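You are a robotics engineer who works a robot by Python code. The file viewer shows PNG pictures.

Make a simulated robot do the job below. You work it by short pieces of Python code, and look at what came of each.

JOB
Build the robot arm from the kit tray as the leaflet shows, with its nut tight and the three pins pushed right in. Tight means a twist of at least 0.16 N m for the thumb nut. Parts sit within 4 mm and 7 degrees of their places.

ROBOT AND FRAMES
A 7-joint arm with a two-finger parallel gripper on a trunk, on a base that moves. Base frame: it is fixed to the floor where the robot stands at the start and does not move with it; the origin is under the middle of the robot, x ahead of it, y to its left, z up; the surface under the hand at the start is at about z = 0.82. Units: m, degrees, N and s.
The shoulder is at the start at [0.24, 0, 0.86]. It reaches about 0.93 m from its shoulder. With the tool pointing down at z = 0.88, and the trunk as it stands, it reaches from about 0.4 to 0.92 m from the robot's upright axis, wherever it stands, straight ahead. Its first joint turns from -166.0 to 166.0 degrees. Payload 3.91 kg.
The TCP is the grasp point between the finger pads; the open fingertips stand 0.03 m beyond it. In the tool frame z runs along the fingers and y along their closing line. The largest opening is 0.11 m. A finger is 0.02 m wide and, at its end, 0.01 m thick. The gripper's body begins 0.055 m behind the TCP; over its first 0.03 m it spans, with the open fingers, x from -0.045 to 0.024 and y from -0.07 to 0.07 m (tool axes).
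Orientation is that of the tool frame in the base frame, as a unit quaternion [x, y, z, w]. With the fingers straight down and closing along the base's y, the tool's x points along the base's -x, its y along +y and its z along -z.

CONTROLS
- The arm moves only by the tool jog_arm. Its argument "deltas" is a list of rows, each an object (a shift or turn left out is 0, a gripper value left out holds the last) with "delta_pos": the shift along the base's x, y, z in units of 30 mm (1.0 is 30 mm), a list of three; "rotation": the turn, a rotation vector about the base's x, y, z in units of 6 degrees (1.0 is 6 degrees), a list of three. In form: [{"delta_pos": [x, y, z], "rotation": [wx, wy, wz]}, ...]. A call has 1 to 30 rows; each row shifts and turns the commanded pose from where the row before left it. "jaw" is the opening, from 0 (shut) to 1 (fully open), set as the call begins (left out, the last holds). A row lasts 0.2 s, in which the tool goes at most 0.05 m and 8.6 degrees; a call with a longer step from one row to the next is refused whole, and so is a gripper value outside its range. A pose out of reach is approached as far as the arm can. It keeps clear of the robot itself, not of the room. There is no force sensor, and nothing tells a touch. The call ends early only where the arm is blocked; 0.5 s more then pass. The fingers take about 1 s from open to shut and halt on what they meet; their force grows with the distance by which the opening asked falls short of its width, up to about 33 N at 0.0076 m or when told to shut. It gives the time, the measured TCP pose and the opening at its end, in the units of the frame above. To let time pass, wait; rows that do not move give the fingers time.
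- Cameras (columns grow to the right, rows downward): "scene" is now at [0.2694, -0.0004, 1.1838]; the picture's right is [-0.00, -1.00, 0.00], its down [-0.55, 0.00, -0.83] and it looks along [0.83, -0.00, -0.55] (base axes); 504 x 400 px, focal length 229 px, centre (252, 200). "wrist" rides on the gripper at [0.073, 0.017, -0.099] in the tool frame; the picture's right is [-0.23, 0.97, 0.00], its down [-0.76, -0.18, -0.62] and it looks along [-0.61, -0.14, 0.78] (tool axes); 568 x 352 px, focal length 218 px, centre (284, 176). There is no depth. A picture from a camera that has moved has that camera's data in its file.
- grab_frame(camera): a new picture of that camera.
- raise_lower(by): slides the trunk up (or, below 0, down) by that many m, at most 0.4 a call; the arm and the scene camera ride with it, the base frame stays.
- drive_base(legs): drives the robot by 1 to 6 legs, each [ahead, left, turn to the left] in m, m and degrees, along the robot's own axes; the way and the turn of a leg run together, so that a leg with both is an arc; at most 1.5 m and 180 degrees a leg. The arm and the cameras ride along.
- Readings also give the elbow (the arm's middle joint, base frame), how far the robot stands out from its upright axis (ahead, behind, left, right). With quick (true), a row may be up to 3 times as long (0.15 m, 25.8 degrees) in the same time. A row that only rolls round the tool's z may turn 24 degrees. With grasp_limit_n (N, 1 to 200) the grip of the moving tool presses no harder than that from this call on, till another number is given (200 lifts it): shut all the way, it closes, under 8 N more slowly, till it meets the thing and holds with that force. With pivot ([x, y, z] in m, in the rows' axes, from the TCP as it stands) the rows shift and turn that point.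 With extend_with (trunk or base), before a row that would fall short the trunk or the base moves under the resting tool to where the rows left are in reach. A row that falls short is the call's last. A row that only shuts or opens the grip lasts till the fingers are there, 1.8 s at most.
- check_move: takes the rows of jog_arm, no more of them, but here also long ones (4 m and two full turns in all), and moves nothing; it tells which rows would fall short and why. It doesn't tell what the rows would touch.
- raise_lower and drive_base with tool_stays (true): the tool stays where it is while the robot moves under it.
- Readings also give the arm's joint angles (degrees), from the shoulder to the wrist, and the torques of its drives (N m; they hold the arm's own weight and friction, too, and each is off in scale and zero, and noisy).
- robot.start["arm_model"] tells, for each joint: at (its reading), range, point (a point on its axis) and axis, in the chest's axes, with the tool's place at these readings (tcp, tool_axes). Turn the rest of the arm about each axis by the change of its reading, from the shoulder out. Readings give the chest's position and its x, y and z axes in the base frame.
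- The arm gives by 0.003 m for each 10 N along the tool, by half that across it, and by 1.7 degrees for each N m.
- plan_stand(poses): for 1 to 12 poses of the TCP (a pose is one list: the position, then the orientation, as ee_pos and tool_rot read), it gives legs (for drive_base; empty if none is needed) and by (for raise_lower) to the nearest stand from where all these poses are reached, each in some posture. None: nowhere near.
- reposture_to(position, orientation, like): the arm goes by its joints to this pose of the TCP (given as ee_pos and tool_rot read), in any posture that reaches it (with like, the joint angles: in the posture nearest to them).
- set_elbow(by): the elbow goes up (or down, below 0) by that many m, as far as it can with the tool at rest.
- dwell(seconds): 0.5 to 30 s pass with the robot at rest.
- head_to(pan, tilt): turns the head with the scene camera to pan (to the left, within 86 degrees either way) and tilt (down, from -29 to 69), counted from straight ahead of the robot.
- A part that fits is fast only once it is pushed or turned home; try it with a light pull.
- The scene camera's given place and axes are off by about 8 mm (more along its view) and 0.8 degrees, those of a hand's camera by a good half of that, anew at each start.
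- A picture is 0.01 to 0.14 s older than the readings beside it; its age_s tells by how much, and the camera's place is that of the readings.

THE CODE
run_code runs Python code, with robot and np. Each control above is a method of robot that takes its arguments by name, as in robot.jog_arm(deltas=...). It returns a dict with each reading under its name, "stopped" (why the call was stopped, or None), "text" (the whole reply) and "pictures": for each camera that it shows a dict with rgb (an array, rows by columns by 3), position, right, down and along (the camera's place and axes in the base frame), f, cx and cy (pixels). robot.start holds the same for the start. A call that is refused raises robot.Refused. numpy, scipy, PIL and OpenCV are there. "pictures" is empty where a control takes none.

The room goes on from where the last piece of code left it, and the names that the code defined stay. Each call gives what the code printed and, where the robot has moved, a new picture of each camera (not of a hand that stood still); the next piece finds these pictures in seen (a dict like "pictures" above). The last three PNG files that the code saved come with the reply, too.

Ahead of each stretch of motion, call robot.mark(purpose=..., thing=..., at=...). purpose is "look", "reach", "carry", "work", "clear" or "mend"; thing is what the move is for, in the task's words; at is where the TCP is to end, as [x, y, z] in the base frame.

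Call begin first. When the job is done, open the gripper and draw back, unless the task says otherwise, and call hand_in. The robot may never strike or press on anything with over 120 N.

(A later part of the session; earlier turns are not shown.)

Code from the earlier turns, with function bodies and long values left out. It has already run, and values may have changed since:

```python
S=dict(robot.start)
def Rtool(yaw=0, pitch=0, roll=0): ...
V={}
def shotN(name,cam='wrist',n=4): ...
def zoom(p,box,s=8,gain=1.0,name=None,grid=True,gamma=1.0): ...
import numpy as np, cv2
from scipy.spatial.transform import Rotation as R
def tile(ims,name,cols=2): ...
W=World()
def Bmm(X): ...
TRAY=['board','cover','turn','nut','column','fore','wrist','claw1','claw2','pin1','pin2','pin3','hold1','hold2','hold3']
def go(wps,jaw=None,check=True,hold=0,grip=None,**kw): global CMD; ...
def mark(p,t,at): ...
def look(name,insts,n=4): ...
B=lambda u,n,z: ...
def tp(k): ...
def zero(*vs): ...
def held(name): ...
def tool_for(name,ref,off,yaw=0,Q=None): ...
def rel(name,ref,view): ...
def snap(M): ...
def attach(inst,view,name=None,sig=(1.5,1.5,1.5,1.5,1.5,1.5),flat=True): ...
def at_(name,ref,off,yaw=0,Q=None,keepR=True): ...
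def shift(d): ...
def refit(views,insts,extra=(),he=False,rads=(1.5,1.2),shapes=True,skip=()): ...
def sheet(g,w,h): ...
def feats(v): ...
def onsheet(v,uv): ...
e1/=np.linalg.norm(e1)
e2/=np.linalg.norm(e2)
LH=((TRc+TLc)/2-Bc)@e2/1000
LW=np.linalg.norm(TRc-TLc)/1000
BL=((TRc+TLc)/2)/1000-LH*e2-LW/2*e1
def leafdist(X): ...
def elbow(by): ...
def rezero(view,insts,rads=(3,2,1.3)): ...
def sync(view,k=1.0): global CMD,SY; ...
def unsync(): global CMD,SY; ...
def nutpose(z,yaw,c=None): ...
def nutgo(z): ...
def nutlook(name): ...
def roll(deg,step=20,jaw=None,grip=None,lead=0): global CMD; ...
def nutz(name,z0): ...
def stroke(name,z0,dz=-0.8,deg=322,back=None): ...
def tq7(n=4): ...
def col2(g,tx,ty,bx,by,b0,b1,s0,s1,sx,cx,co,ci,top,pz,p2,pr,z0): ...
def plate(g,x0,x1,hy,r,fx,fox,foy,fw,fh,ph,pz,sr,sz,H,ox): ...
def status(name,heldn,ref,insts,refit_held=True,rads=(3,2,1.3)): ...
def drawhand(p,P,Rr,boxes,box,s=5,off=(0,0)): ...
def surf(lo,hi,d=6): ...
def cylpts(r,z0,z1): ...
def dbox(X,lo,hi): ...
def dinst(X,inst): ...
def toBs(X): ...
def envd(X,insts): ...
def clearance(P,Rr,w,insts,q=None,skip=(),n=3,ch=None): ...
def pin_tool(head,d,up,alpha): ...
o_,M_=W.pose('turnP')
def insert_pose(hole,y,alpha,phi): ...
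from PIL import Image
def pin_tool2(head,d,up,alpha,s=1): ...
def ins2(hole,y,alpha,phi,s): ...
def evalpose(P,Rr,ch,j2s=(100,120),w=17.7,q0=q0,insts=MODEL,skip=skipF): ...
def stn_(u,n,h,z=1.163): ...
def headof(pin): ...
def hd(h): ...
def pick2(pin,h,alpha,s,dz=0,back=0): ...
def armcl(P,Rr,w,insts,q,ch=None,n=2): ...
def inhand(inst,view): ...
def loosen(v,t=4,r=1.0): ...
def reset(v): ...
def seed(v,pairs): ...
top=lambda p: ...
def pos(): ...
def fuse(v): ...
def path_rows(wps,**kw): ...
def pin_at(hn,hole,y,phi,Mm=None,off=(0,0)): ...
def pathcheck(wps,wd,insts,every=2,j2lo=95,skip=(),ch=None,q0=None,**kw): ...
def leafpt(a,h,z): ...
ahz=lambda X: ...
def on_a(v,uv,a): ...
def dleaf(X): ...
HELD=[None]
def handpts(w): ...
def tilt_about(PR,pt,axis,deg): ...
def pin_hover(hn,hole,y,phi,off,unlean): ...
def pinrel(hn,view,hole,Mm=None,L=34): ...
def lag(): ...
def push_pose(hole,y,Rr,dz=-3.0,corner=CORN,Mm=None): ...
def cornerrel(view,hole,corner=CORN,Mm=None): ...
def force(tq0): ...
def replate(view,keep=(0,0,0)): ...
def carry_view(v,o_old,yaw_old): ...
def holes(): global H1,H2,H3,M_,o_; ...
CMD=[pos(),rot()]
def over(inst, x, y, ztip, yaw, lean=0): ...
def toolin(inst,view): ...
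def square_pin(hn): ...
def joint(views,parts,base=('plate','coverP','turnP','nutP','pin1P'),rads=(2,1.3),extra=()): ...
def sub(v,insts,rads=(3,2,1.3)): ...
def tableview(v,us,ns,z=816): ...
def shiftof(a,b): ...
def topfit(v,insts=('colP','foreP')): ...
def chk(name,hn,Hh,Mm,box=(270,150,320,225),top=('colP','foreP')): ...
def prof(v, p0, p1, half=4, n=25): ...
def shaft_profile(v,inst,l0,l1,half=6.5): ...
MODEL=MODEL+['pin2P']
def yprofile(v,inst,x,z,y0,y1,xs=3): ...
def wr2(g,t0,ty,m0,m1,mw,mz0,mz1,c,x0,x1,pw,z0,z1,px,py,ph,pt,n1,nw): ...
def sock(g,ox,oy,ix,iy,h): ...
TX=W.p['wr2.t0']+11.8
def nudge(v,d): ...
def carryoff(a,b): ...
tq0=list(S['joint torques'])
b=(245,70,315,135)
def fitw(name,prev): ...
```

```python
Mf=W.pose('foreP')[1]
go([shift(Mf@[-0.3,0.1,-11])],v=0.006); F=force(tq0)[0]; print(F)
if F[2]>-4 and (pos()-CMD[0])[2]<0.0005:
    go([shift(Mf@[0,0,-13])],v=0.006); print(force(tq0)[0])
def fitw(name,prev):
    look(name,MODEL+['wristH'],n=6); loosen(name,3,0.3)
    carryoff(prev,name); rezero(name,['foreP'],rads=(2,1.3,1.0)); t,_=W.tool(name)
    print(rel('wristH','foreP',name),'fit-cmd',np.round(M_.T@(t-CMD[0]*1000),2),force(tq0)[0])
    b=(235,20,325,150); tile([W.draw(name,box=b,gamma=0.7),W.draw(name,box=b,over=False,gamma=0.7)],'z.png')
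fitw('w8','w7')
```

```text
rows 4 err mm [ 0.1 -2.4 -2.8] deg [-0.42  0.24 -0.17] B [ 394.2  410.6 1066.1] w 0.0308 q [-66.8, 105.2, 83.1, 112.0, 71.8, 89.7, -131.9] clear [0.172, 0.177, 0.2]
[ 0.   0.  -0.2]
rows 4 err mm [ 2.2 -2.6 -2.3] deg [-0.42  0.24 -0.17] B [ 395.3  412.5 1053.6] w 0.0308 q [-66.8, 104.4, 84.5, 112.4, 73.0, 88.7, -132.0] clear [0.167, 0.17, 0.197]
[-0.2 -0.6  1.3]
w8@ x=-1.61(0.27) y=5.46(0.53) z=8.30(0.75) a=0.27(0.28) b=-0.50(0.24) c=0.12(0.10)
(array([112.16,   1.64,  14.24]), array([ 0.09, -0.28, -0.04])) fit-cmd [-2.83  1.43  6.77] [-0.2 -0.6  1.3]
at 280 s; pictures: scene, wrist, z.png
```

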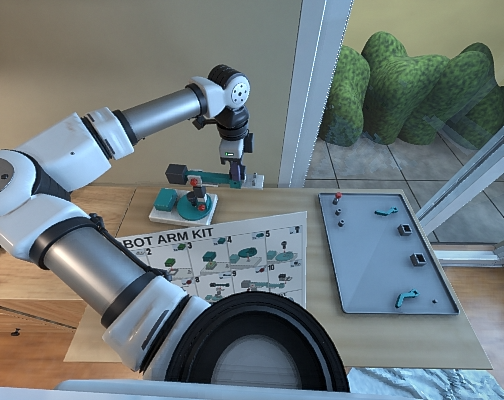

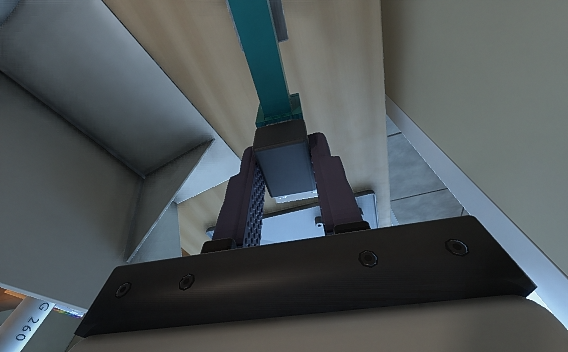

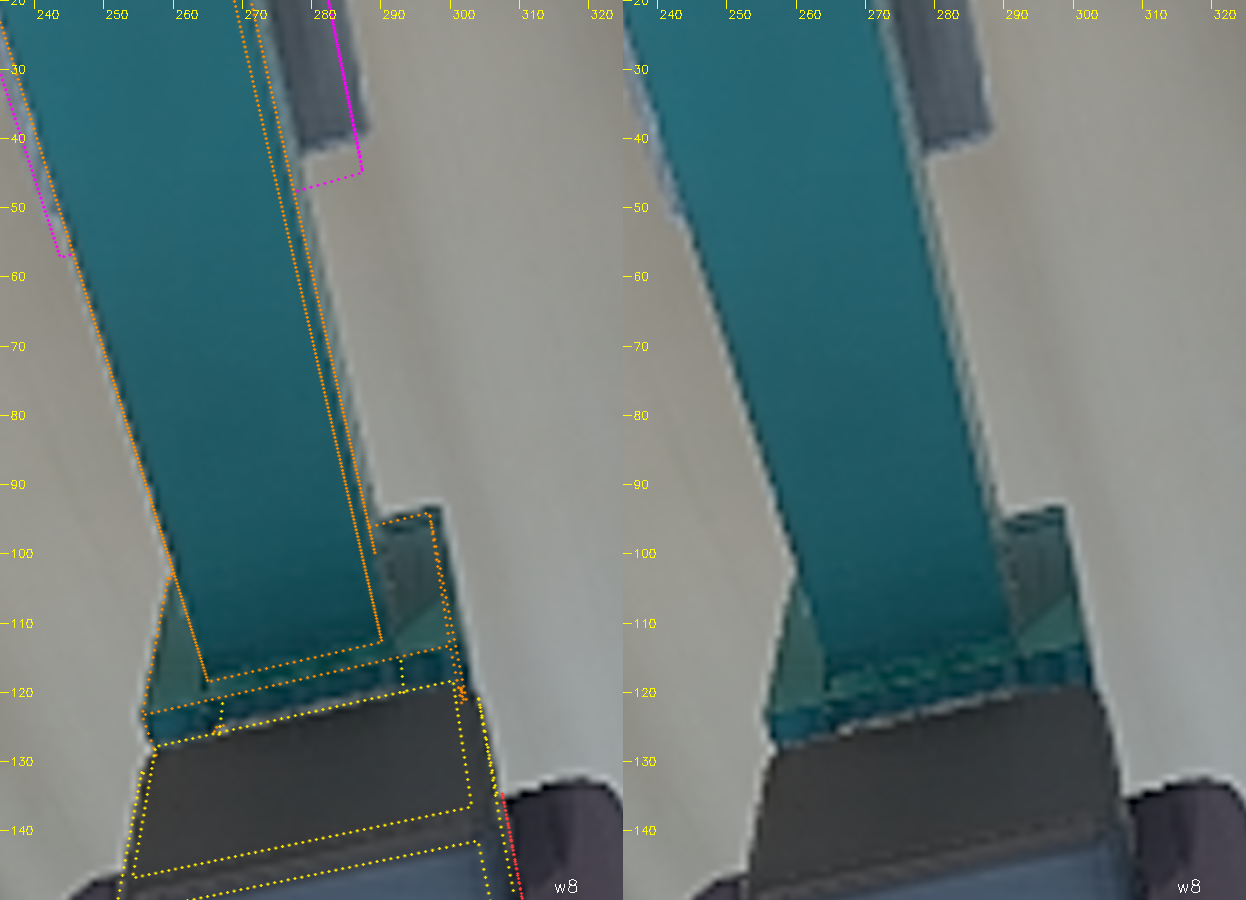

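```python
def setrel(view,hn,ref,off,eul=(0,0,0)):
    o,M=W.pose(ref); th,Mh=held(hn); Mt=M@R.from_euler('xyz',eul,degrees=True).as_matrix()@Mh.T; t=o+M@np.array(off,float)-Mt@th
    v=W.views[view]; d=np.r_[t-v['t'],R.from_matrix(Mt@v['M'].T).as_rotvec(degrees=True)]
    for k,a in zip('xyzabc',d): W.p[view+'@'+k]=a
loosen('w8',4,0.8)
for z in (5.5,7.5,10,13):
    setrel('w8','wristH','foreP',(114.9,0,z)); W.fit([('w8','foreP'),('w8','colP')],['w8@'],rads=(1.5,1.2,1.0),verbose=False); print(z,rel('wristH','foreP','w8'),type(W.last),end=' '); W.show('w8@')
setrel('w8','wristH','foreP',(114.9,0,7.5)); W.fit([('w8','foreP'),('w8','colP')],['w8@'],rads=(1.5,1.2,1.0),verbose=False)
b=(235,20,325,150); Image.fromarray(W.draw('w8',box=b,gamma=0.7,size=1100)).save('z.png')
p=shotN('sc',cam='scene',n=6); zoom(p,(155,140,275,230),s=9,name='z2.png')
```

```text
5.5 (array([115.5 ,   0.08,   5.88]), array([ 0.37, -0.23, -0.11])) <class 'list'> w8@ x=-2.28(0.19) y=1.64(0.56) z=-0.07(0.60) a=0.41(0.47) b=-0.76(0.20) c=0.04(0.08)
7.5 (array([115.89,   0.05,   5.96]), array([ 0.34, -0.26, -0.15])) <class 'list'> w8@ x=-2.15(0.17) y=1.30(0.47) z=0.01(0.54) a=0.38(0.37) b=-0.73(0.18) c=0.01(0.08)
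10 (array([116.09,   0.06,   5.78]), array([ 0.34, -0.12, -0.11])) <class 'list'> w8@ x=-2.01(0.16) y=0.96(0.48) z=-0.18(0.53) a=0.51(0.38) b=-0.69(0.17) c=0.05(0.08)
13 (array([114.92,   0.31,  13.26]), array([-0.37,  0.55, -0.08])) <class 'list'> w8@ x=-1.10(0.23) y=1.63(0.70) z=7.25(0.69) a=0.91(0.51) b=0.20(0.20) c=0.07(0.10)
at 280 s; pictures: z.png, z2.png
```

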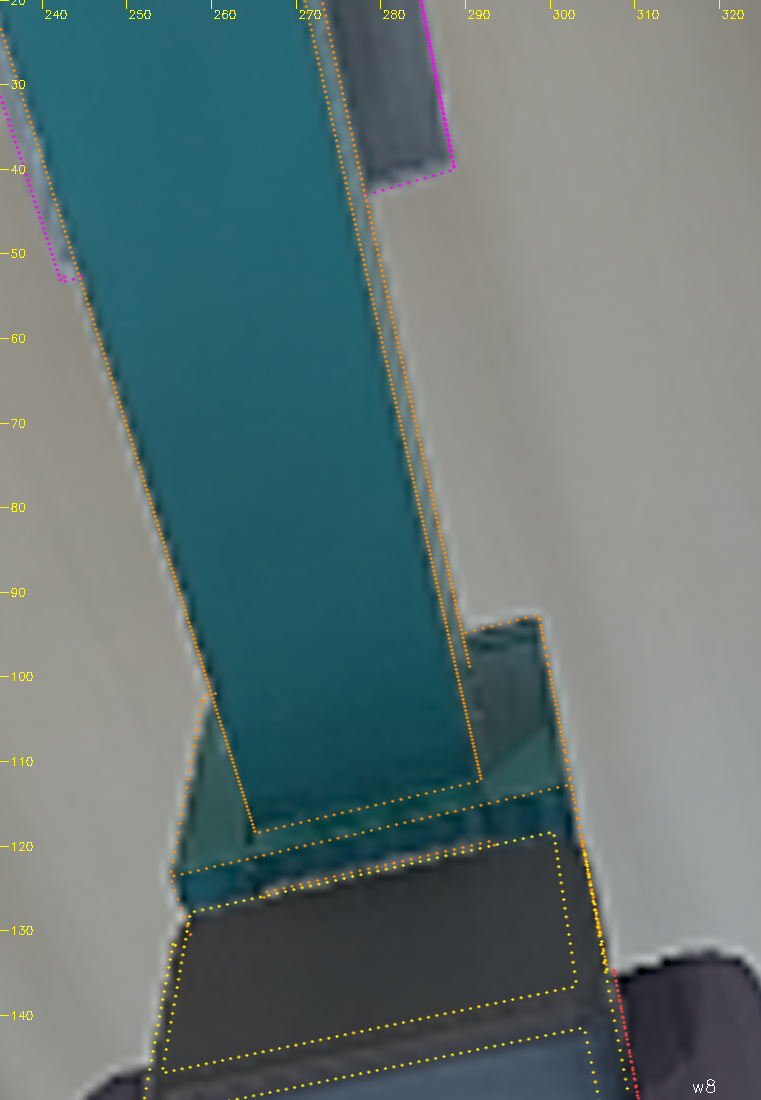

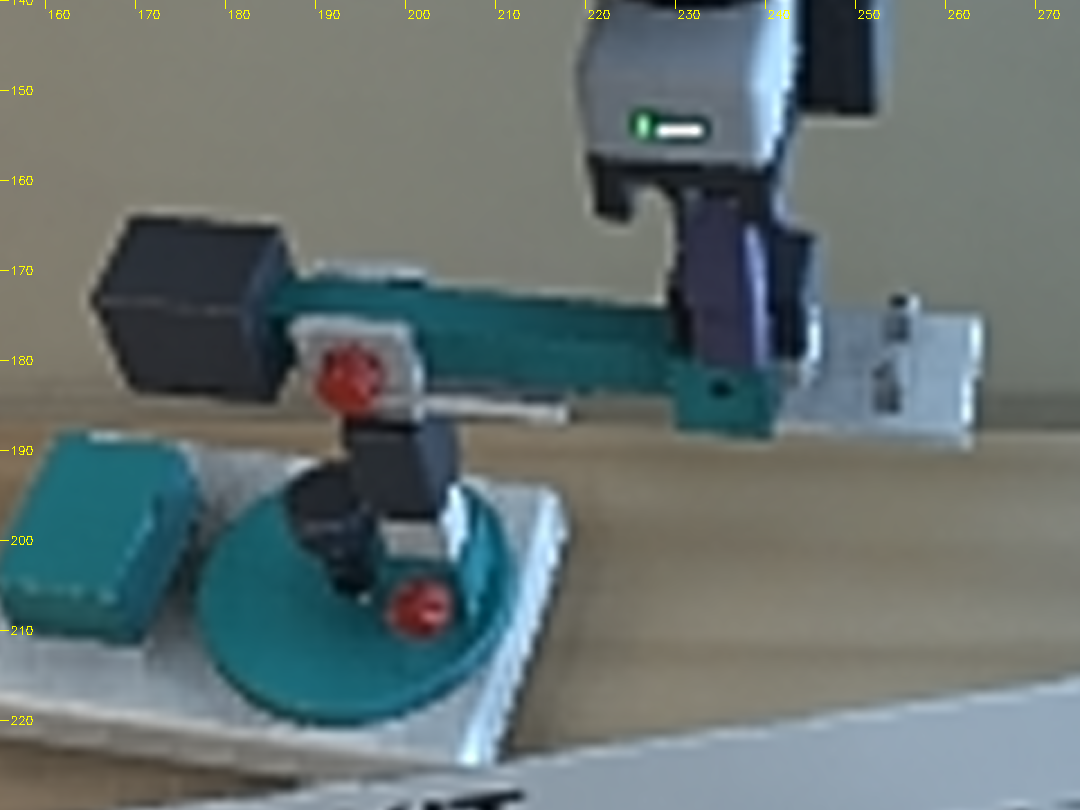

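```python
go([shift(Mf@[0,0,-3.5])],v=0.002,hold=1); print(force(tq0))
look('w9',MODEL+['wristH'],n=6); loosen('w9',4,0.8)
for z in (3.5,5.5):
    setrel('w9','wristH','foreP',(115.3,0,z)); W.fit([('w9','foreP'),('w9','colP')],['w9@'],rads=(1.5,1.2,1.0),verbose=False); print(z,rel('wristH','foreP','w9'),end=' '); W.show('w9@')
b=(250,80,315,140); tile([zoom(V['w8'],b,s=12,gamma=0.6),zoom(V['w9'],b,s=12,gamma=0.6)],'z.png')
```

```text
rows 5 err mm [ 0.7 -3.2 -0.6] deg [-0.42  0.24 -0.17] B [ 395.2  410.9 1051.8] w 0.0308 q [-66.7, 104.3, 84.7, 112.7, 73.3, 88.4, -132.3] clear [0.167, 0.17, 0.196]
(array([-1. ,  0.1, -3.7]), array([0.08, 0.09, 1.69, 0.29, 0.24, 0.18, 0.03]))
3.5 (array([115.3 ,   0.06,   4.79]), array([ 0.81,  0.47, -0.37])) w9@ x=-1.68(0.19) y=1.84(0.55) z=0.29(0.64) a=1.12(0.49) b=-0.89(0.21) c=-0.20(0.08)
5.5 (array([115.5,   0.1,   5.1]), array([ 0.83,  0.03, -0.32])) w9@ x=-1.77(0.18) y=2.17(0.54) z=0.64(0.62) a=0.70(0.48) b=-1.05(0.21) c=-0.15(0.08)
at 281 s; pictures: scene, wrist, z.png
```

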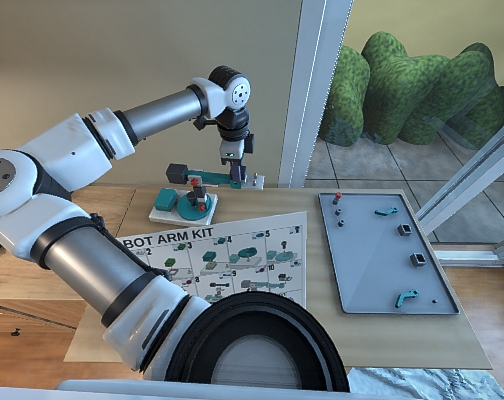

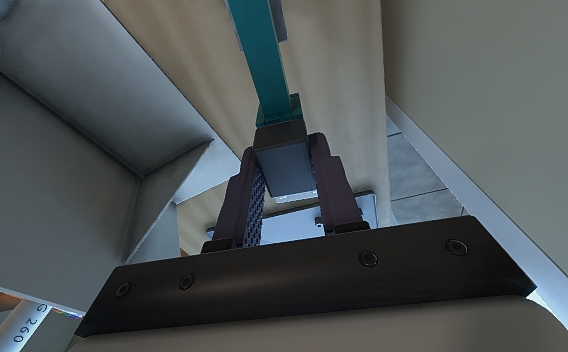

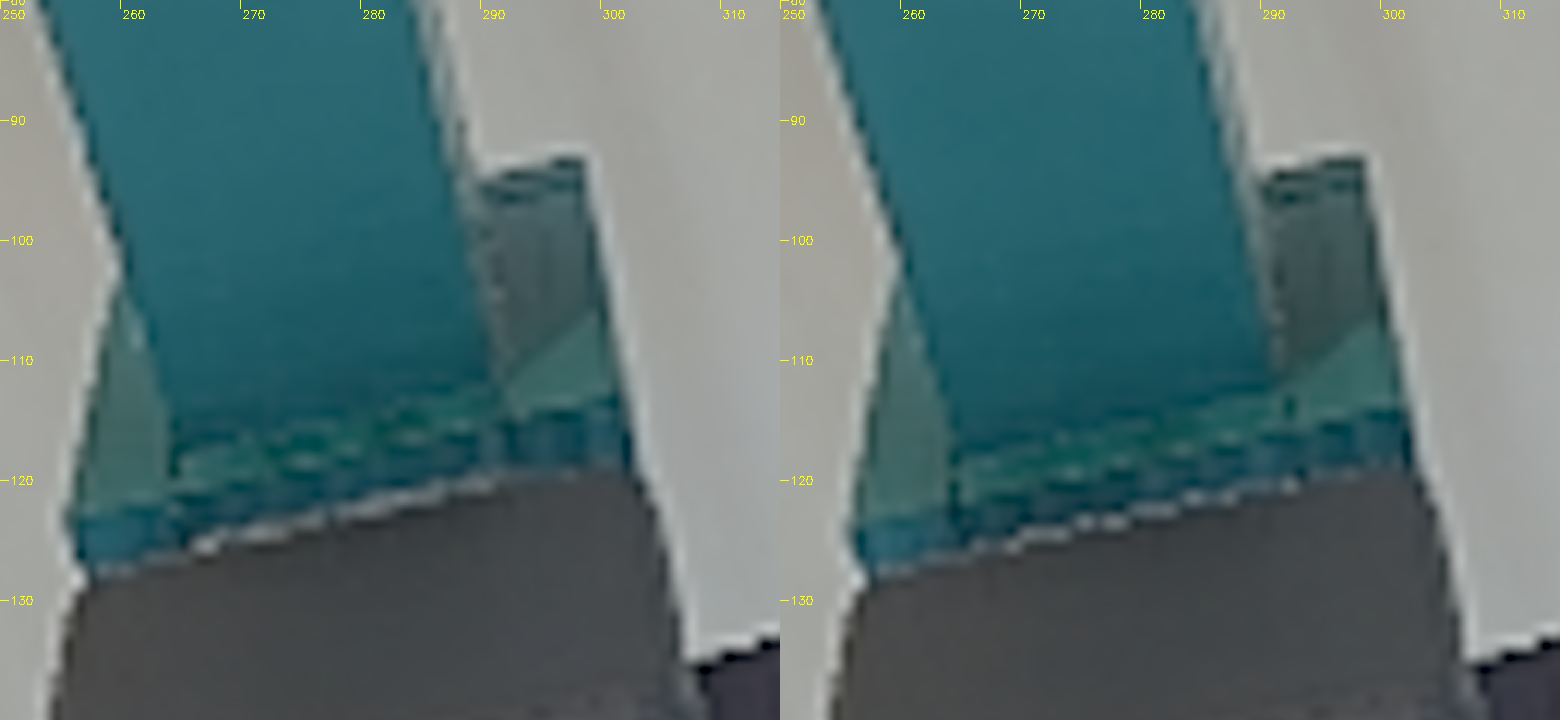

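```python
mark('clear','wrist',CMD[0]+np.array([0,0,.06]))
go([shift((0,0,2.5))],jaw=0.42,hold=2,nmin=1)
unsync()
go([shift((0,0,52))],v=0.03)
W.place('wristP','wr2',np.array([114.9,0,5.2]),0,parent='foreP',sig=(0.4,0.25,0.6,0.7,1.0,1.0)); MODEL=MODEL+['wristP']
look('w10',MODEL,n=8); loosen('w10',3,0.4); rezero('w10',['wristP'],rads=(4,2,1.3))
W.fit([('w10',i) for i in ('colP','foreP','wristP')],['w10@','wristP:'],rads=(2,1.3),verbose=False); W.show('w10@'); W.show('wristP:')
im1=W.draw('w10',box=(230,0,340,200),gamma=0.7)
TL=BL*1000+LH*1000*e2; TR_=TL+LW*1000*e1; BR_=BL*1000+LW*1000*e1
def leafdraw(v,box,s):
    im=zoom(V[v],box,s=s,gamma=0.7)
    for a,b_ in ((BL*1000,TL),(TL,TR_),(TR_,BR_)):
        X=a+np.linspace(0,1,80)[:,None]*(b_-a); c,Rc=W.cam(v)[:2]; X=X[(X-c)@Rc[:,2]>10]
        for u,w_ in W.project(v,X): cv2.circle(im,(int((u-box[0]+.5)*s),int((w_-box[1]+.5)*s)),1,(255,0,0),-1)
    return im
tile([im1,leafdraw('w8',(0,130,230,352),4)],'z.png')
tile([leafdraw('f0',(400,60,568,300),4),leafdraw('p2e',(0,0,200,120),5)],'z2.png')
```

```text
rows 3 err mm [-0.8 -1.5 -1.8] deg [-0.26  0.27 -0.17] B [ 393.1  410.3 1053.1] w 0.0459 q [-66.9, 104.4, 84.6, 112.7, 73.2, 88.5, -132.2] clear [0.167, 0.17, 0.196]
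rows 4 err mm [-0.4 -2.7  0.4] deg [-0.42  0.24 -0.17] B [ 396.1  410.  1105.6] w 0.0459 q [-67.0, 108.1, 79.6, 110.1, 67.9, 92.3, -131.2] clear [0.187, 0.197, 0.214]
w10@ x=-0.59(0.32) y=-0.71(0.35) z=-2.93(0.56) a=0.77(0.22) b=0.32(0.24) c=-0.13(0.18)
w10@ x=-2.65(0.36) y=1.07(0.57) z=-0.88(0.58) a=0.58(0.28) b=-0.61(0.21) c=-0.34(0.11)
wristP: x=114.62(0.26) y=0.09(0.18) z=5.36(0.49) rx=0.61(0.25) ry=-1.28(0.38) yaw=0.11(0.22)
at 283 s; pictures: scene, wrist, z.png, z2.png
```

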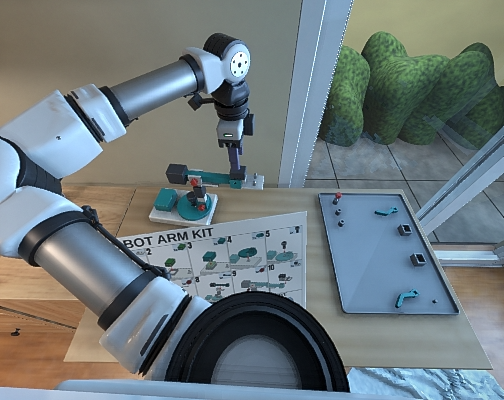

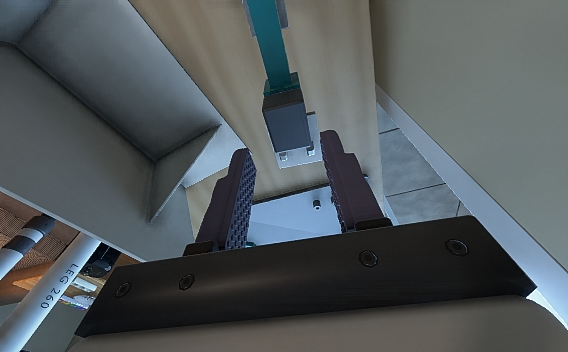

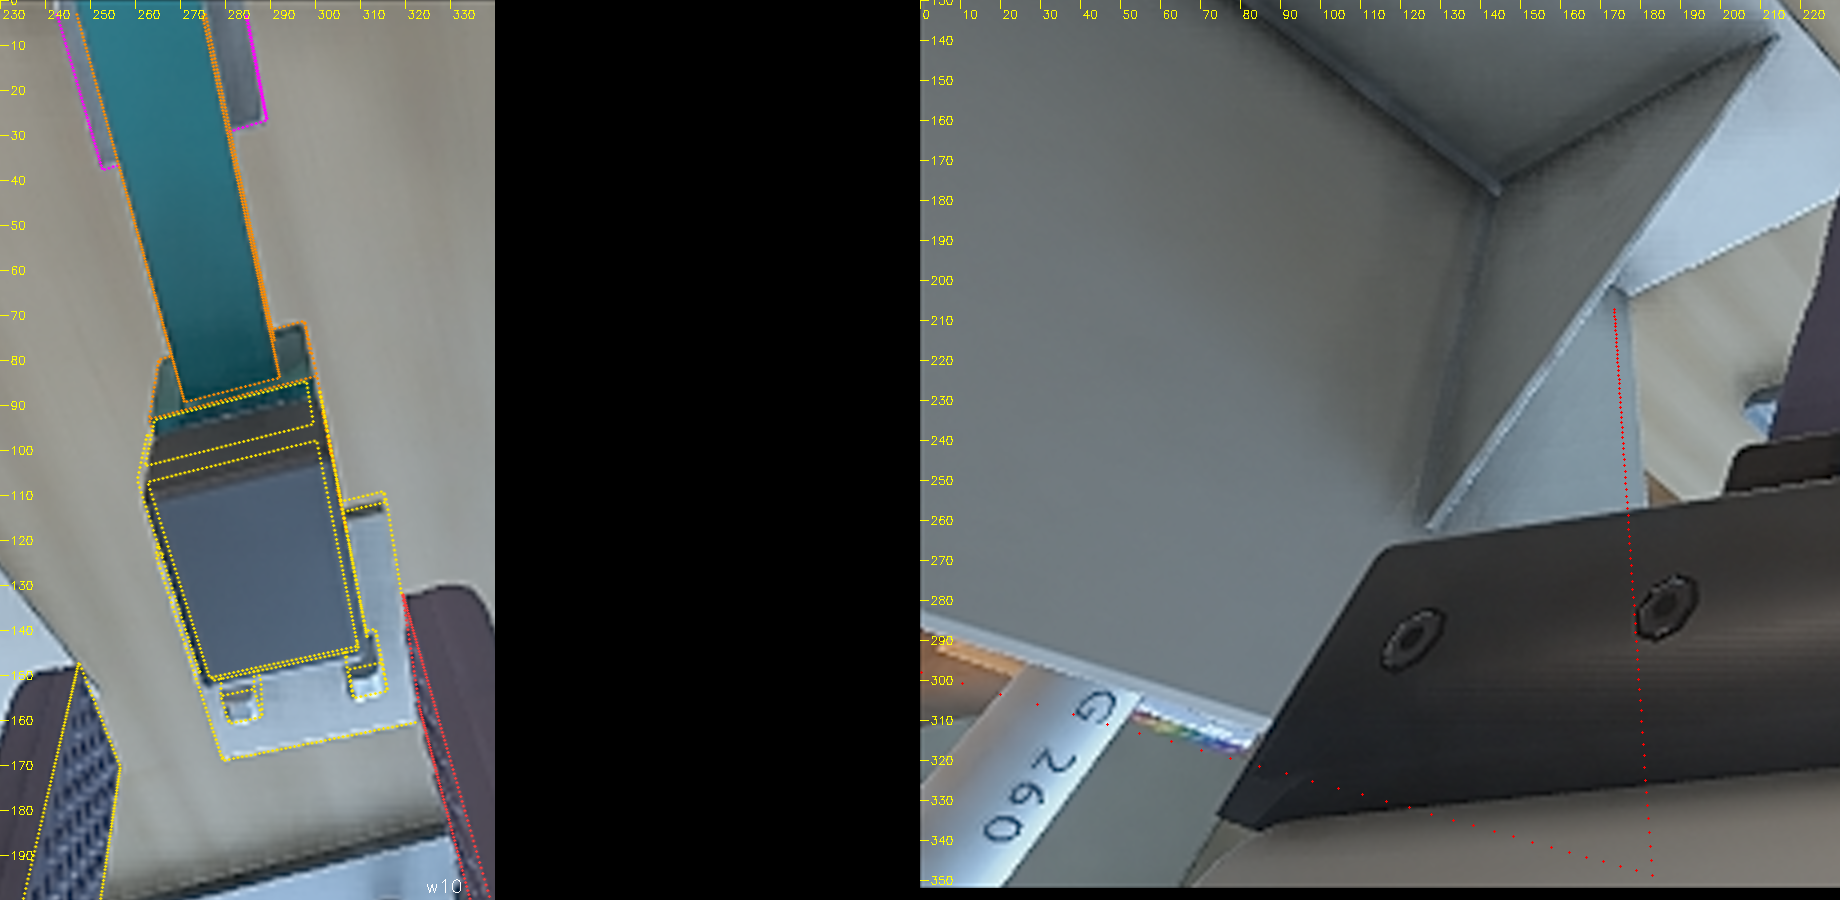

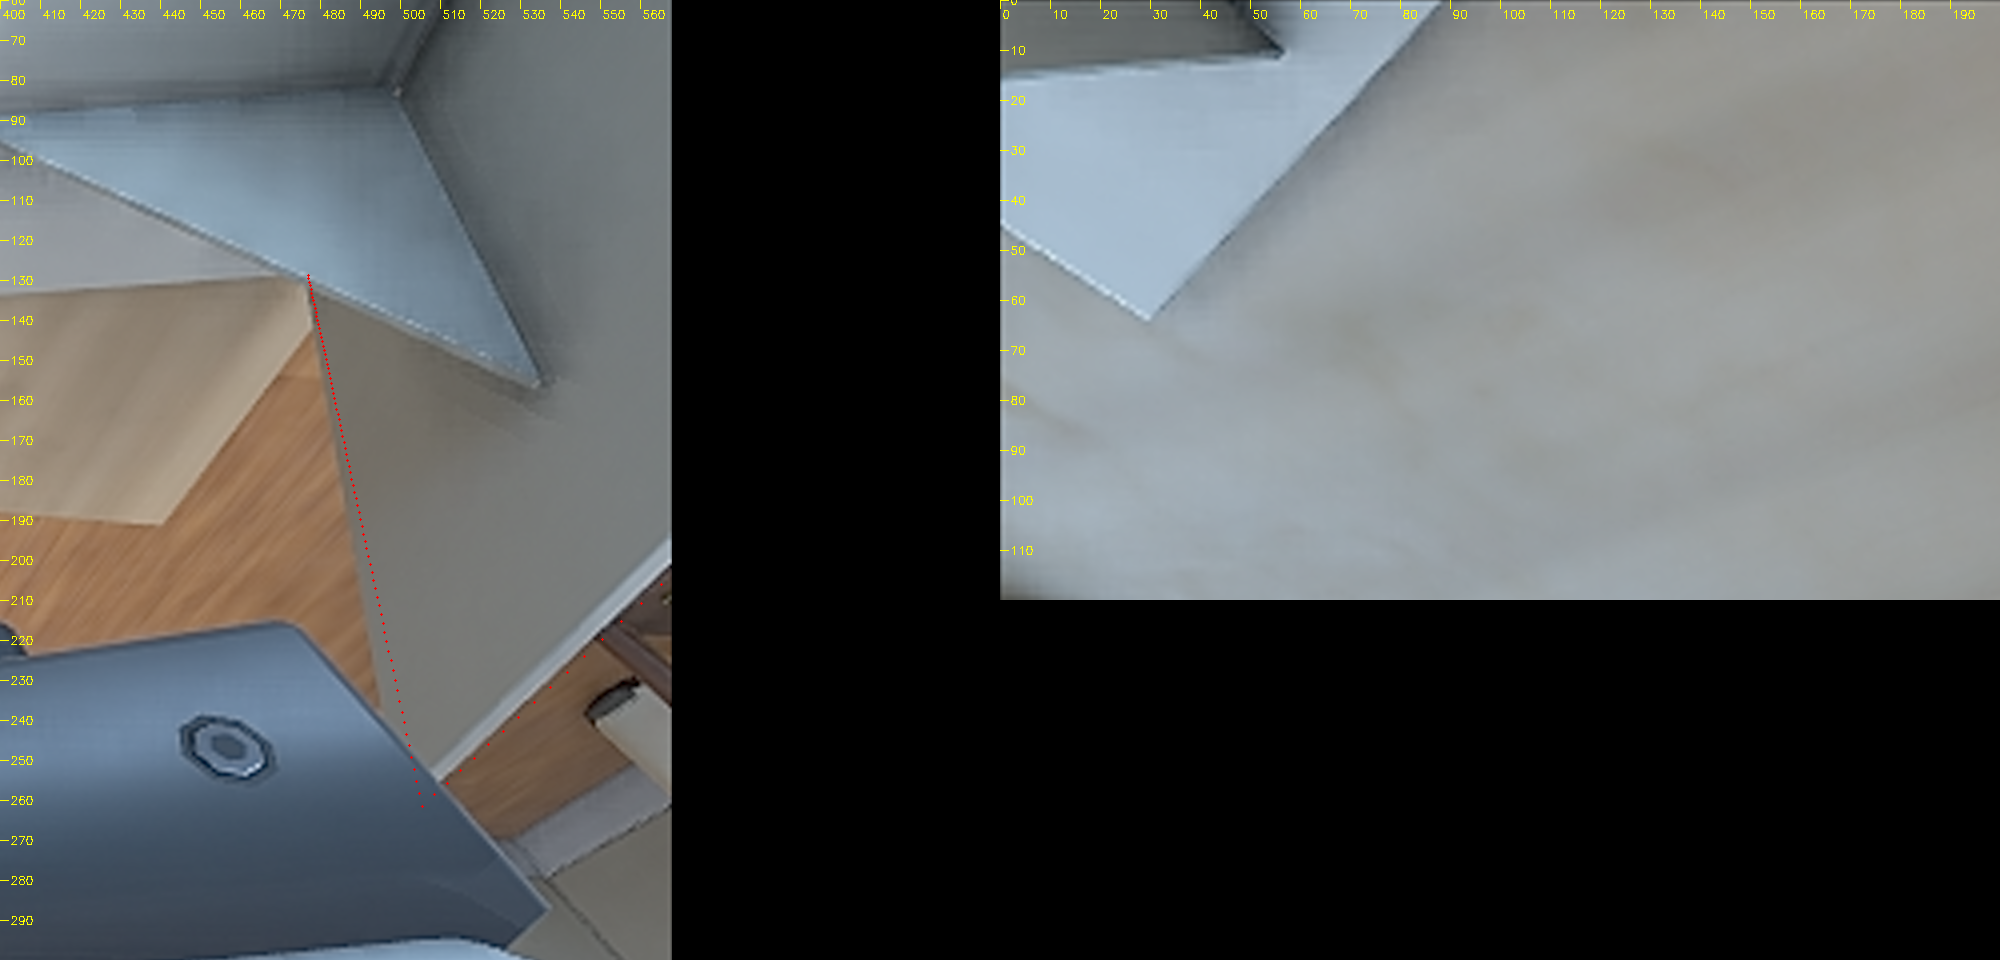

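```python
for k,a in (('x',115.0),('y',0),('z',5.2),('rx',0),('ry',1.3),('yaw',0)): W.p['wristP:'+k]=a
W.prior['wristP:ry']=(1.0,0.7)
rezero('w10',['colP','foreP'],rads=(1.5,1.2)); 
W.fit([('w10','wristP')],['wristP:'],rads=(3,2,1.3),verbose=False)
W.fit([('w10',i) for i in ('colP','foreP','wristP')],['w10@','wristP:'],rads=(1.5,1.2),verbose=False); W.show('w10@'); W.show('wristP:')
Image.fromarray(W.draw('w10',box=(240,60,335,180),gamma=0.7)).save('z.png')
AL=79;HP=55;XH=6.0
Pp,Rp=pick2('pin3',HP,AL,-1)
hov=Pp+np.array([0,0,.024])-Rp.apply([0,0,.022])
TRAY=[t for t in TRAY if t in W.inst]
w12=[(B(600,405,1105),Rtool(262,-6)),(B(755,455,1000),Rtool(240,-42)),(hov,Rtool(HP+180,-71)),(Pp,Rp)]
rows=pathcheck(w12,40,MODEL+TRAY,every=2,j2lo=95,blend=0.05,skip=[('fing','pin3')]); print(len(rows),robot.check_move(deltas=rows[:30])['text'])
```

```text
w10@ x=-2.35(0.40) y=2.50(0.72) z=1.56(0.85) a=0.30(0.32) b=-0.55(0.22) c=-0.05(0.13)
w10@ x=-2.34(0.37) y=1.37(0.55) z=-0.19(0.60) a=0.71(0.27) b=-0.51(0.20) c=-0.12(0.13)
wristP: x=115.56(0.26) y=0.20(0.18) z=6.16(0.49) rx=0.34(0.25) ry=1.05(0.31) yaw=0.11(0.23)
0 [416, 411, 1105] [-64, 109, 80, 111, 68, 92, -132] 87 | low [-61, 95, 71, 111, 78, 106, -136] 0.0 [(30, 'fing', 'wristP'), (58, 'fing', 'foreP')]
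2 [495, 408, 1105] [-54, 111, 81, 112, 69, 92, -133] 93 | low [-50, 95, 71, 111, 80, 107, -136] 0.0 [(67, 'fing', 'wristP'), (67, 'upper', 'leaf')]
4 [573, 407, 1104] [-41, 112, 83, 109, 71, 92, -132] 101 | low [-37, 95, 71, 109, 83, 110, -135] 0.0 [(62, 'cam', 'wall'), (63, 'upper', 'leaf')]
6 [635, 416, 1081] [-28, 114, 90, 107, 78, 92, -131] 115 | low [-26, 95, 76, 106, 92, 111, -133] 0.0 [(54, 'cam', 'wall'), (60, 'upper', 'leaf')]
8 [687, 433, 1046] [-15, 114, 99, 103, 89, 92, -132] 126 | low [-16, 95, 84, 103, 105, 111, -129] 0.0 [(52, 'cam', 'wall'), (56, 'upper', 'leaf')]
10 [737, 449, 1010] [-2, 112, 109, 98, 100, 94, -132] 117 | low [-6, 95, 93, 97, 116, 110, -126] 0.0 [(53, 'fing', 'wall'), (53, 'upper', 'leaf')]
12 [754, 446, 967] [6, 109, 119, 97, 110, 97, -137] 106 | low [0, 95, 104, 97, 126, 110, -130] 0.0 [(49, 'upper', 'leaf'), (52, 'fing', 'wall')]
14 [752, 434, 920] [14, 104, 129, 97, 120, 103, -145] 85 | low [7, 95, 118, 97, 132, 112, -138] 0.0 [(43, 'upper', 'leaf'), (54, 'forearm', 'leaf')]
16 [743, 443, 880] [19, 98, 138, 91, 126, 107, -150] 56 | low [16, 95, 133, 91, 132, 111, -146] 0.0 [(22, 'side', 'hold1'), (25, 'fing', 'hold3')]
17 [741, 448, 874] [20, 97, 139, 90, 127, 108, -150] 46 | low [17, 95, 136, 90, 132, 110, -148] 0.0 [(18, 'side', 'hold1'), (18, 'side', 'table')]
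18 every row is in reach
at 283 s; pictures: scene, wrist, z.png
```

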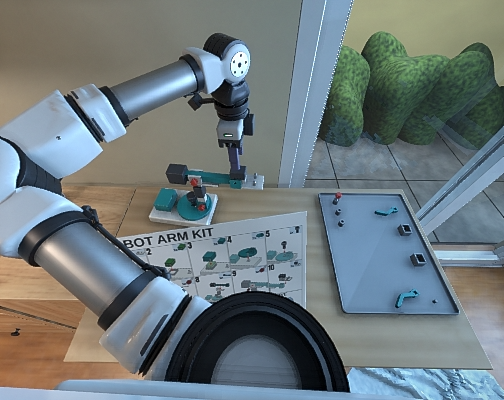

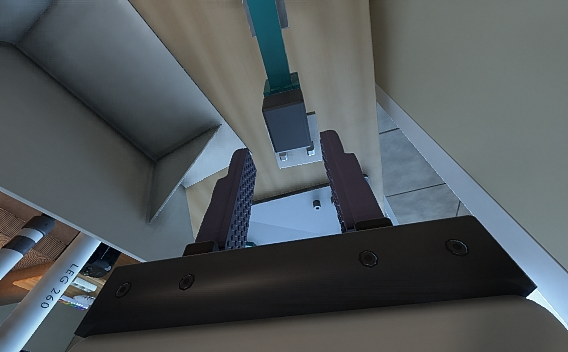

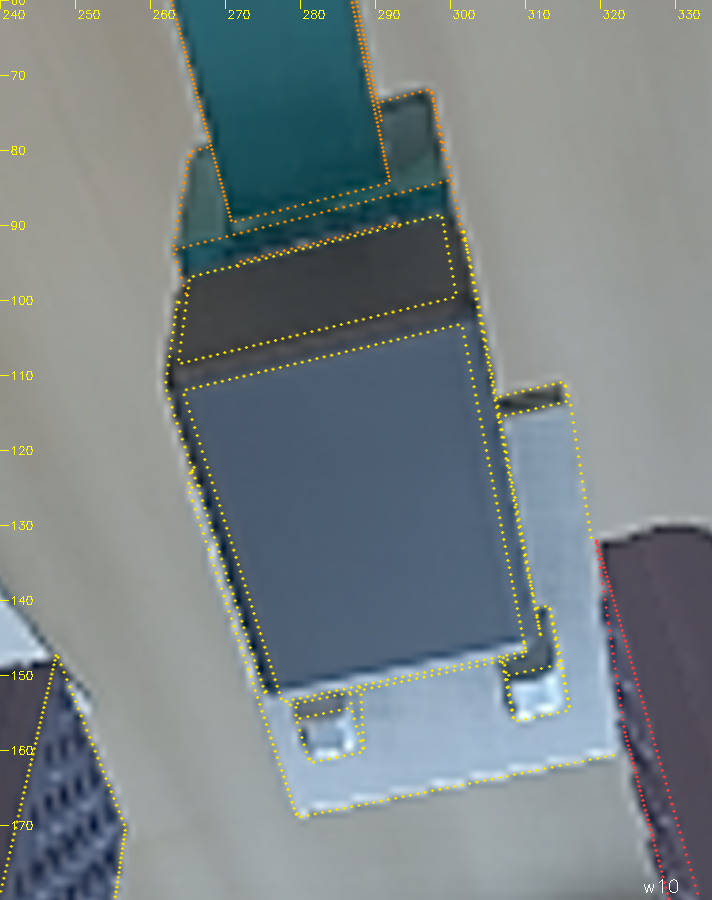

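```python
oc_,_=W.pose('column'); W.place('chold','sock',[oc_[0],oc_[1],820.2],W.p['column:yaw']); TRAY.append('chold'); print(np.round(Bmm(oc_)))
cl=clearance(Pp,Rp,40,['chold','whold','claw1','claw2'],q=np.array([18,96,137,90,130,109,-149.]),n=5); print(cl)
if min(c[0] for c in cl)>12:
    mark('reach','pin 3',Pp)
    go(w12,jaw=0.38,blend=0.05)
    TR3=['pin3','hold3','hold2','hold1','claw2']
    look('p3a',TR3,n=6); loosen('p3a',2,0.3); rezero('p3a',['pin3','hold3','hold2'],rads=(4,2,1.3))
    print(inhand('pin3','p3a'))
    Image.fromarray(W.draw('p3a',box=(220,100,400,260),size=1000)).save('z2.png')
```

```text
[923. 355. 820.]
[(18, 'side', 'table'), (24, 'fing', 'rim'), (35, 'flange', 'table'), (36, 'fing', 'table'), (39, 'body', 'table')]
rows 18 err mm [ 1.8 -1.8 -0.8] deg [0.07 0.22 0.44] B [743.1 448.5 872.8] w 0.0417 q [18.1, 96.3, 136.8, 89.8, 129.6, 108.9, -147.7] clear [0.09, 0.108, 0.302]
p3a@ x=0.15(0.23) y=1.34(0.39) z=1.63(0.42) a=-0.12(0.23) b=0.03(0.19) c=0.08(0.24)
(array([-6.27, -1.93, 28.66]), array([ 0.981, -0.004, -0.194]))
at 287 s; pictures: scene, wrist, z2.png
```

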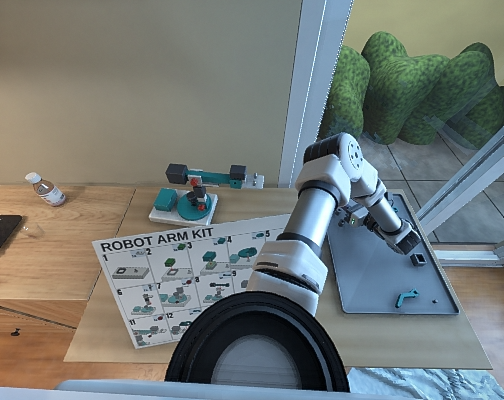

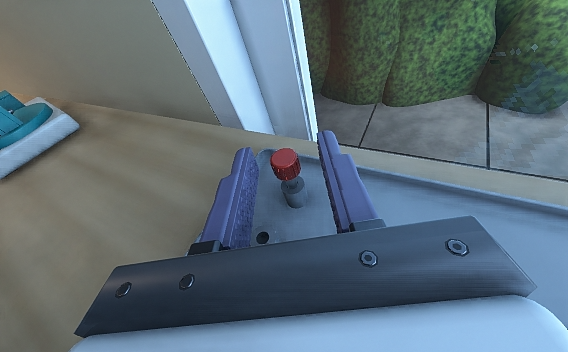

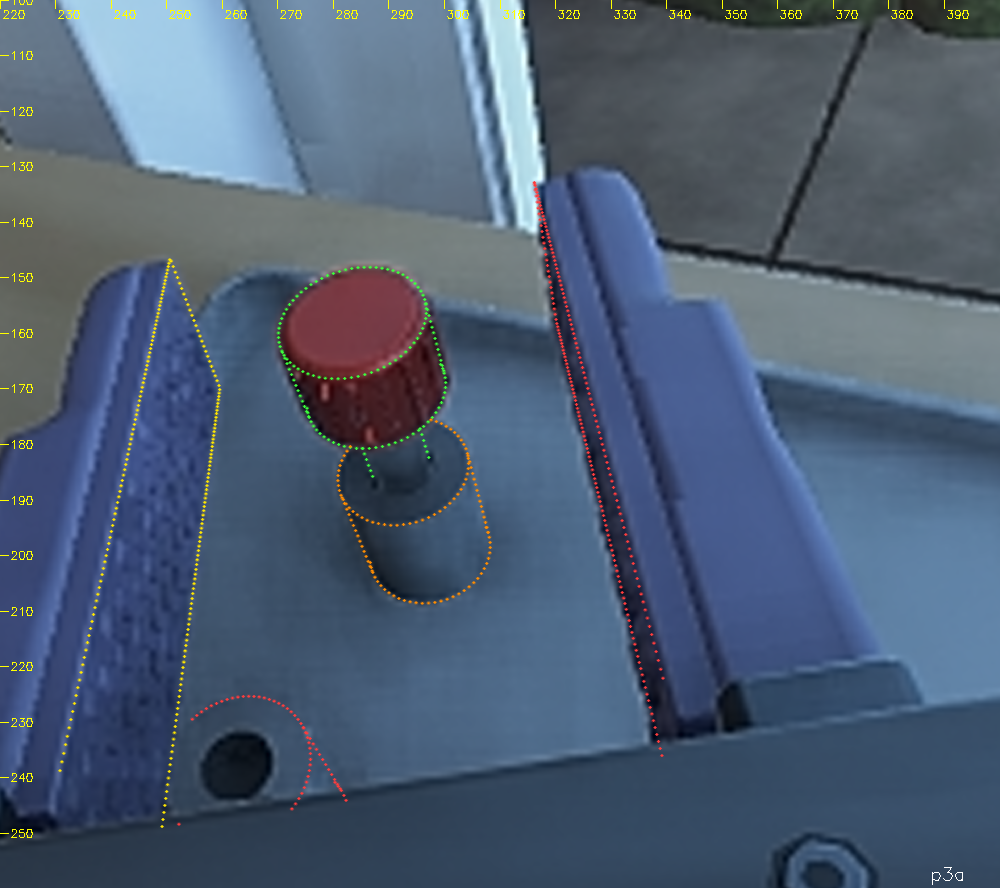

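```python
sync('p3a',1.0); XH=4.5; ZH=27.5
Pp,Rp=pick2('pin3',HP,AL,-1)
go([(Pp,Rp)],nmin=1,jaw=0.0,hold=4)
look('p3b',TR3,n=6); loosen('p3b',2,0.3); carryoff('p3a','p3b'); rezero('p3b',['pin3','hold3','hold2'],rads=(3,2,1.3))
print(inhand('pin3','p3b'))
attach('pin3','p3b',flat=False,sig=(0.5,0.2,0.5,0.3,0.7,0.3)); square_pin('pin3H'); TRAY.remove('pin3'); HELD[0]='pin3H'; holes(); Mf=W.pose('foreP')[1]
Pi,Ri=pin_at('pin3H',H3,-55,-6,Mm=Mf); mark('carry','pin 3',Pi)
if 0.015<S['width']<0.018:
    go([shift((0,0,30))],v=0.015)
    look('p3c',['pin3H','hold3','hold2'],n=6)
    b=(250,110,330,225); tile([W.draw('p3b',box=b),W.draw('p3c',box=b)],'z2.png',cols=2)
unsync()
Pm,Rm_=pin_hover('pin3H',H3,-60,-6,(0,55),8)
w13=[(B(765,445,1000),Rtool(220,-42)),(B(720,405,1085),Rtool(145,-8)),(B(560,375,1110),Rtool(62,0)),(Pm,Rm_),(Pi,Ri)]
rows=pathcheck(w13,17,MODEL+TRAY,every=2,j2lo=92,w=8,blend=0.05,skip=[('pin','foreP')]); print(len(rows),robot.check_move(deltas=rows[:30])['text'])
```

```text
offset [ 1.07 -3.22  0.78] [-0.05  0.3   0.56]
rows 5 err mm [-1.3  1.7  0.7] deg [ 0.15 -0.03 -0.09] B [739.1 446.5 872.9] w 0.0166 q [17.8, 96.3, 137.2, 90.6, 130.2, 108.9, -148.4] clear [0.089, 0.107, 0.298]
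p3b@ x=1.37(0.26) y=0.87(0.52) z=0.86(0.56) a=0.09(0.26) b=0.21(0.24) c=-0.10(0.22)
(array([-5.34,  0.34, 27.45]), array([ 0.982, -0.004, -0.189]))
rows 4 err mm [-2.2  0.9 -1.2] deg [ 0.15 -0.06 -0.31] B [739.4 445.3 901. ] w 0.0166 q [16.5, 99.8, 135.5, 93.8, 129.1, 109.9, -147.2] clear [0.106, 0.117, 0.292]
0 [741, 447, 912] [14, 102, 133, 96, 128, 107, -145] 73 | low [8, 93, 122, 96, 141, 115, -137] 0.0 [(17, 'pin', 'hold3'), (31, 'upper', 'leaf')]
2 [752, 446, 951] [6, 109, 124, 103, 122, 96, -136] 99 | low [-1, 92, 107, 103, 140, 110, -124] 0.0 [(33, 'upper', 'leaf'), (44, 'forearm', 'leaf')]
4 [761, 445, 989] [-2, 114, 114, 105, 113, 86, -123] 121 | low [-7, 92, 96, 105, 131, 104, -112] 0.0 [(38, 'upper', 'leaf'), (61, 'forearm', 'leaf')]
6 [758, 439, 1013] [-9, 116, 107, 108, 107, 78, -107] 130 | low [-12, 92, 89, 108, 124, 99, -98] 0.0 [(41, 'upper', 'leaf'), (74, 'fing', 'wall')]
8 [750, 431, 1029] [-15, 117, 103, 110, 100, 72, -88] 135 | low [-17, 92, 85, 110, 117, 96, -81] 0.0 [(43, 'upper', 'leaf'), (74, 'cam', 'wall')]
10 [741, 423, 1046] [-20, 117, 98, 110, 92, 70, -67] 135 | low [-20, 92, 81, 110, 109, 93, -63] 0.0 [(44, 'upper', 'leaf'), (75, 'cam', 'wall')]
12 [732, 416, 1062] [-24, 115, 93, 107, 82, 72, -46] 130 | low [-21, 92, 77, 108, 99, 94, -46] 0.0 [(46, 'upper', 'leaf'), (81, 'cam', 'wall')]
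14 [723, 408, 1079] [-25, 112, 89, 103, 74, 77, -26] 114 | low [-22, 92, 74, 104, 91, 97, -29] 0.0 [(47, 'upper', 'leaf'), (84, 'body', 'wall')]
16 [701, 401, 1088] [-27, 111, 86, 103, 71, 82, -8] 106 | low [-24, 92, 72, 104, 86, 100, -13] 0.0 [(48, 'upper', 'leaf'), (85, 'body', 'wall')]
18 [670, 396, 1093] [-31, 109, 83, 106, 70, 85, 9] 107 | low [-28, 92, 71, 106, 83, 102, 4] 0.0 [(48, 'upper', 'leaf'), (92, 'body', 'wall')]
20 [640, 390, 1098] [-35, 108, 81, 108, 70, 89, 25] 109 | low [-31, 92, 70, 108, 81, 104, 21] 0.0 [(49, 'upper', 'leaf'), (93, 'forearm', 'leaf')]
22 [610, 384, 1102] [-39, 106, 78, 110, 70, 92, 42] 109 | low [-35, 92, 69, 111, 80, 106, 38] 0.0 [(50, 'upper', 'leaf'), (89, 'forearm', 'leaf')]
24 [579, 379, 1107] [-43, 105, 76, 112, 70, 96, 59] 106 | low [-39, 92, 68, 113, 79, 108, 55] 0.0 [(51, 'upper', 'leaf'), (84, 'forearm', 'leaf')]
26 [533, 370, 1106] [-50, 102, 73, 117, 72, 98, 77] 99 | low [-47, 92, 67, 117, 78, 108, 74] 0.0 [(52, 'upper', 'leaf'), (73, 'forearm', 'leaf')]
28 [465, 356, 1096] [-62, 96, 70, 122, 74, 100, 99] 79 | low [-60, 92, 68, 123, 76, 104, 98] 0.0 [(41, 'pin', 'wristP'), (50, 'fing', 'wristP')]
30 [397, 343, 1086] [-72, 90, 67, 125, 76, 103, 124] 59 | low [-74, 92, 69, 125, 75, 100, 124] 0.0 [(9, 'pin', 'wristP'), (41, 'fing', 'wristP')]
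32 [378, 340, 1037] [-79, 83, 72, 131, 87, 98, 132] 36 | low [-82, 92, 77, 132, 83, 87, 133] 0.0 [(6, 'pin', 'wristP'), (27, 'cam', 'leaf')]
33 [378, 341, 1026] [-80, 81, 73, 132, 90, 96, 133] 31 | low [-83, 92, 79, 133, 85, 85, 133] 0.0 [(10, 'pin', 'wristP'), (16, 'cam', 'leaf')]
34 every row is in reach
at 289 s; pictures: scene, wrist, z2.png
```

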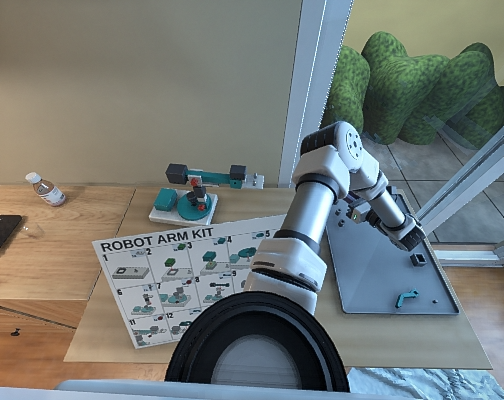

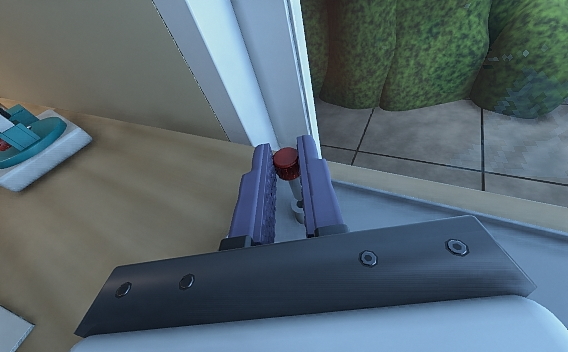

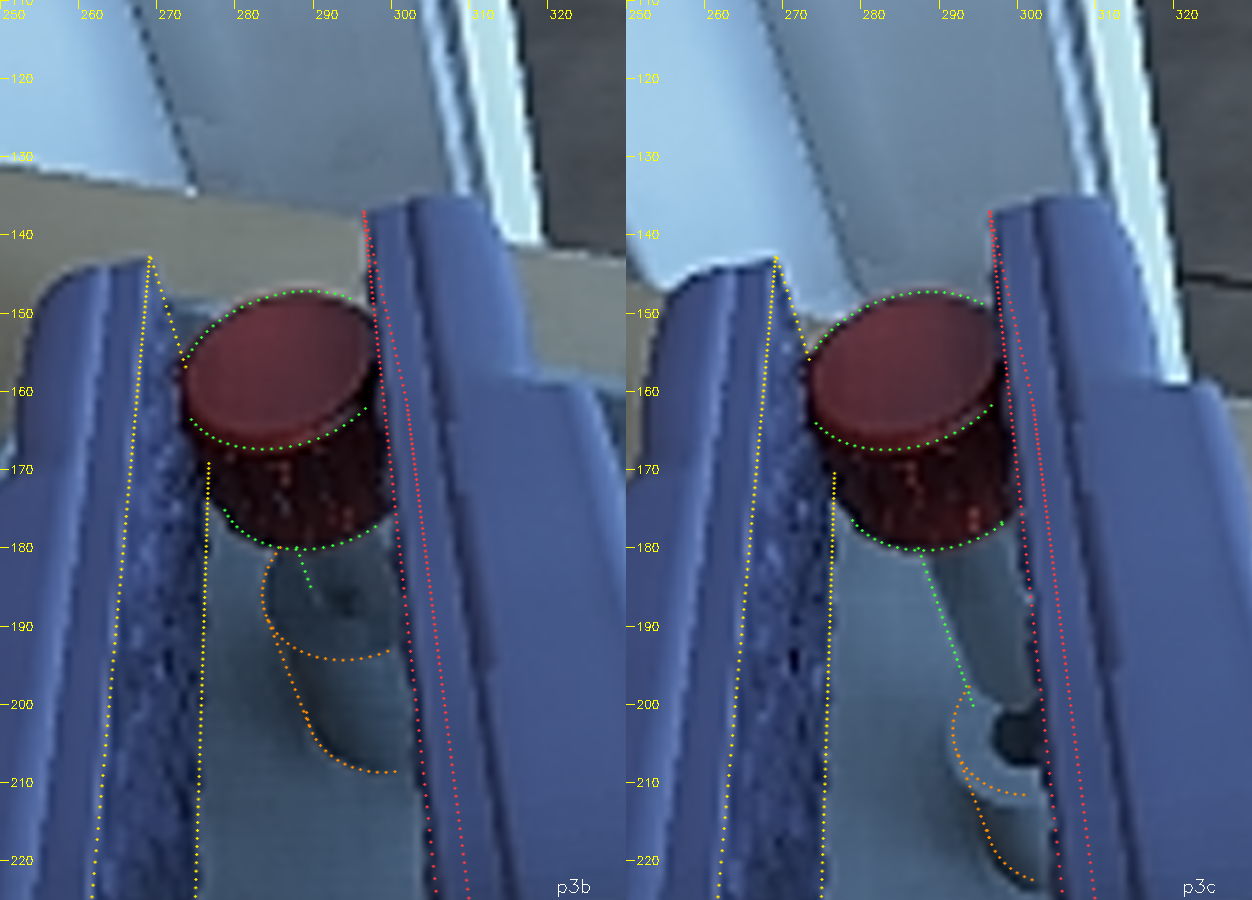

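```python
def leftedge(v,inst,l0,l1):
    s,y=shaft_profile(v,inst,l0,l1); o=np.argsort(s); s=s[o]; y=y[o]; m=(s>-5.5)&(s<-1.8); g=np.abs(np.gradient(y,s)); i=np.argmax(g*m); w_=g[i-2:i+3]**2; return float((s[i-2:i+3]*w_).sum()/w_.sum())
for v,h in (('p1d','pin1H'),('p2c','pin2H'),('p3c','pin3H')): print(v,[round(leftedge(v,h,a,a+7),2) for a in (10,16,22,26)])
Pm,Rm_=pin_hover('pin3H',H3,-63,-6,(0,66),8)
w13=[(B(765,445,1000),Rtool(220,-42)),(B(720,405,1085),Rtool(145,-8)),(B(560,368,1115),Rtool(62,0)),(Pm,Rm_)]
go(w13,w=8,blend=0.05)
elbow(0.10)
look('p3d',MODEL+['pin3H'],n=8); loosen('p3d',2,0.3); rezero('p3d',['plate','coverP','turnP','nutP','pin1P'],rads=(4,2,1.3))
Image.fromarray(W.draw('p3d',box=(200,0,568,250),gamma=0.7,size=1400)).save('z.png')
```

```text
p1d [-3.71, -3.68, -3.68, -3.56]
p2c [-3.74, -3.56, -3.46, -3.33]
p3c [-3.74, -3.66, -3.55, -3.43]
rows 33 err mm [ 0.4 -1.6 -0.2] deg [-0.07  0.07  0.09] B [ 379.8  336.  1094.4] w 0.0166 q [-77.5, 94.5, 69.0, 125.0, 71.8, 97.9, 131.6] clear [0.148, 0.141, 0.148]
elbow [-82.5, 110.5, 76.8, 125.1, 63.2, 82.4, 137.8] [0.23, 0.213, 0.148]
p3d@ x=-0.61(0.53) y=-0.43(0.37) z=2.62(0.48) a=0.05(0.09) b=0.23(0.11) c=0.27(0.06)
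at 298 s; pictures: scene, wrist, z.png
```

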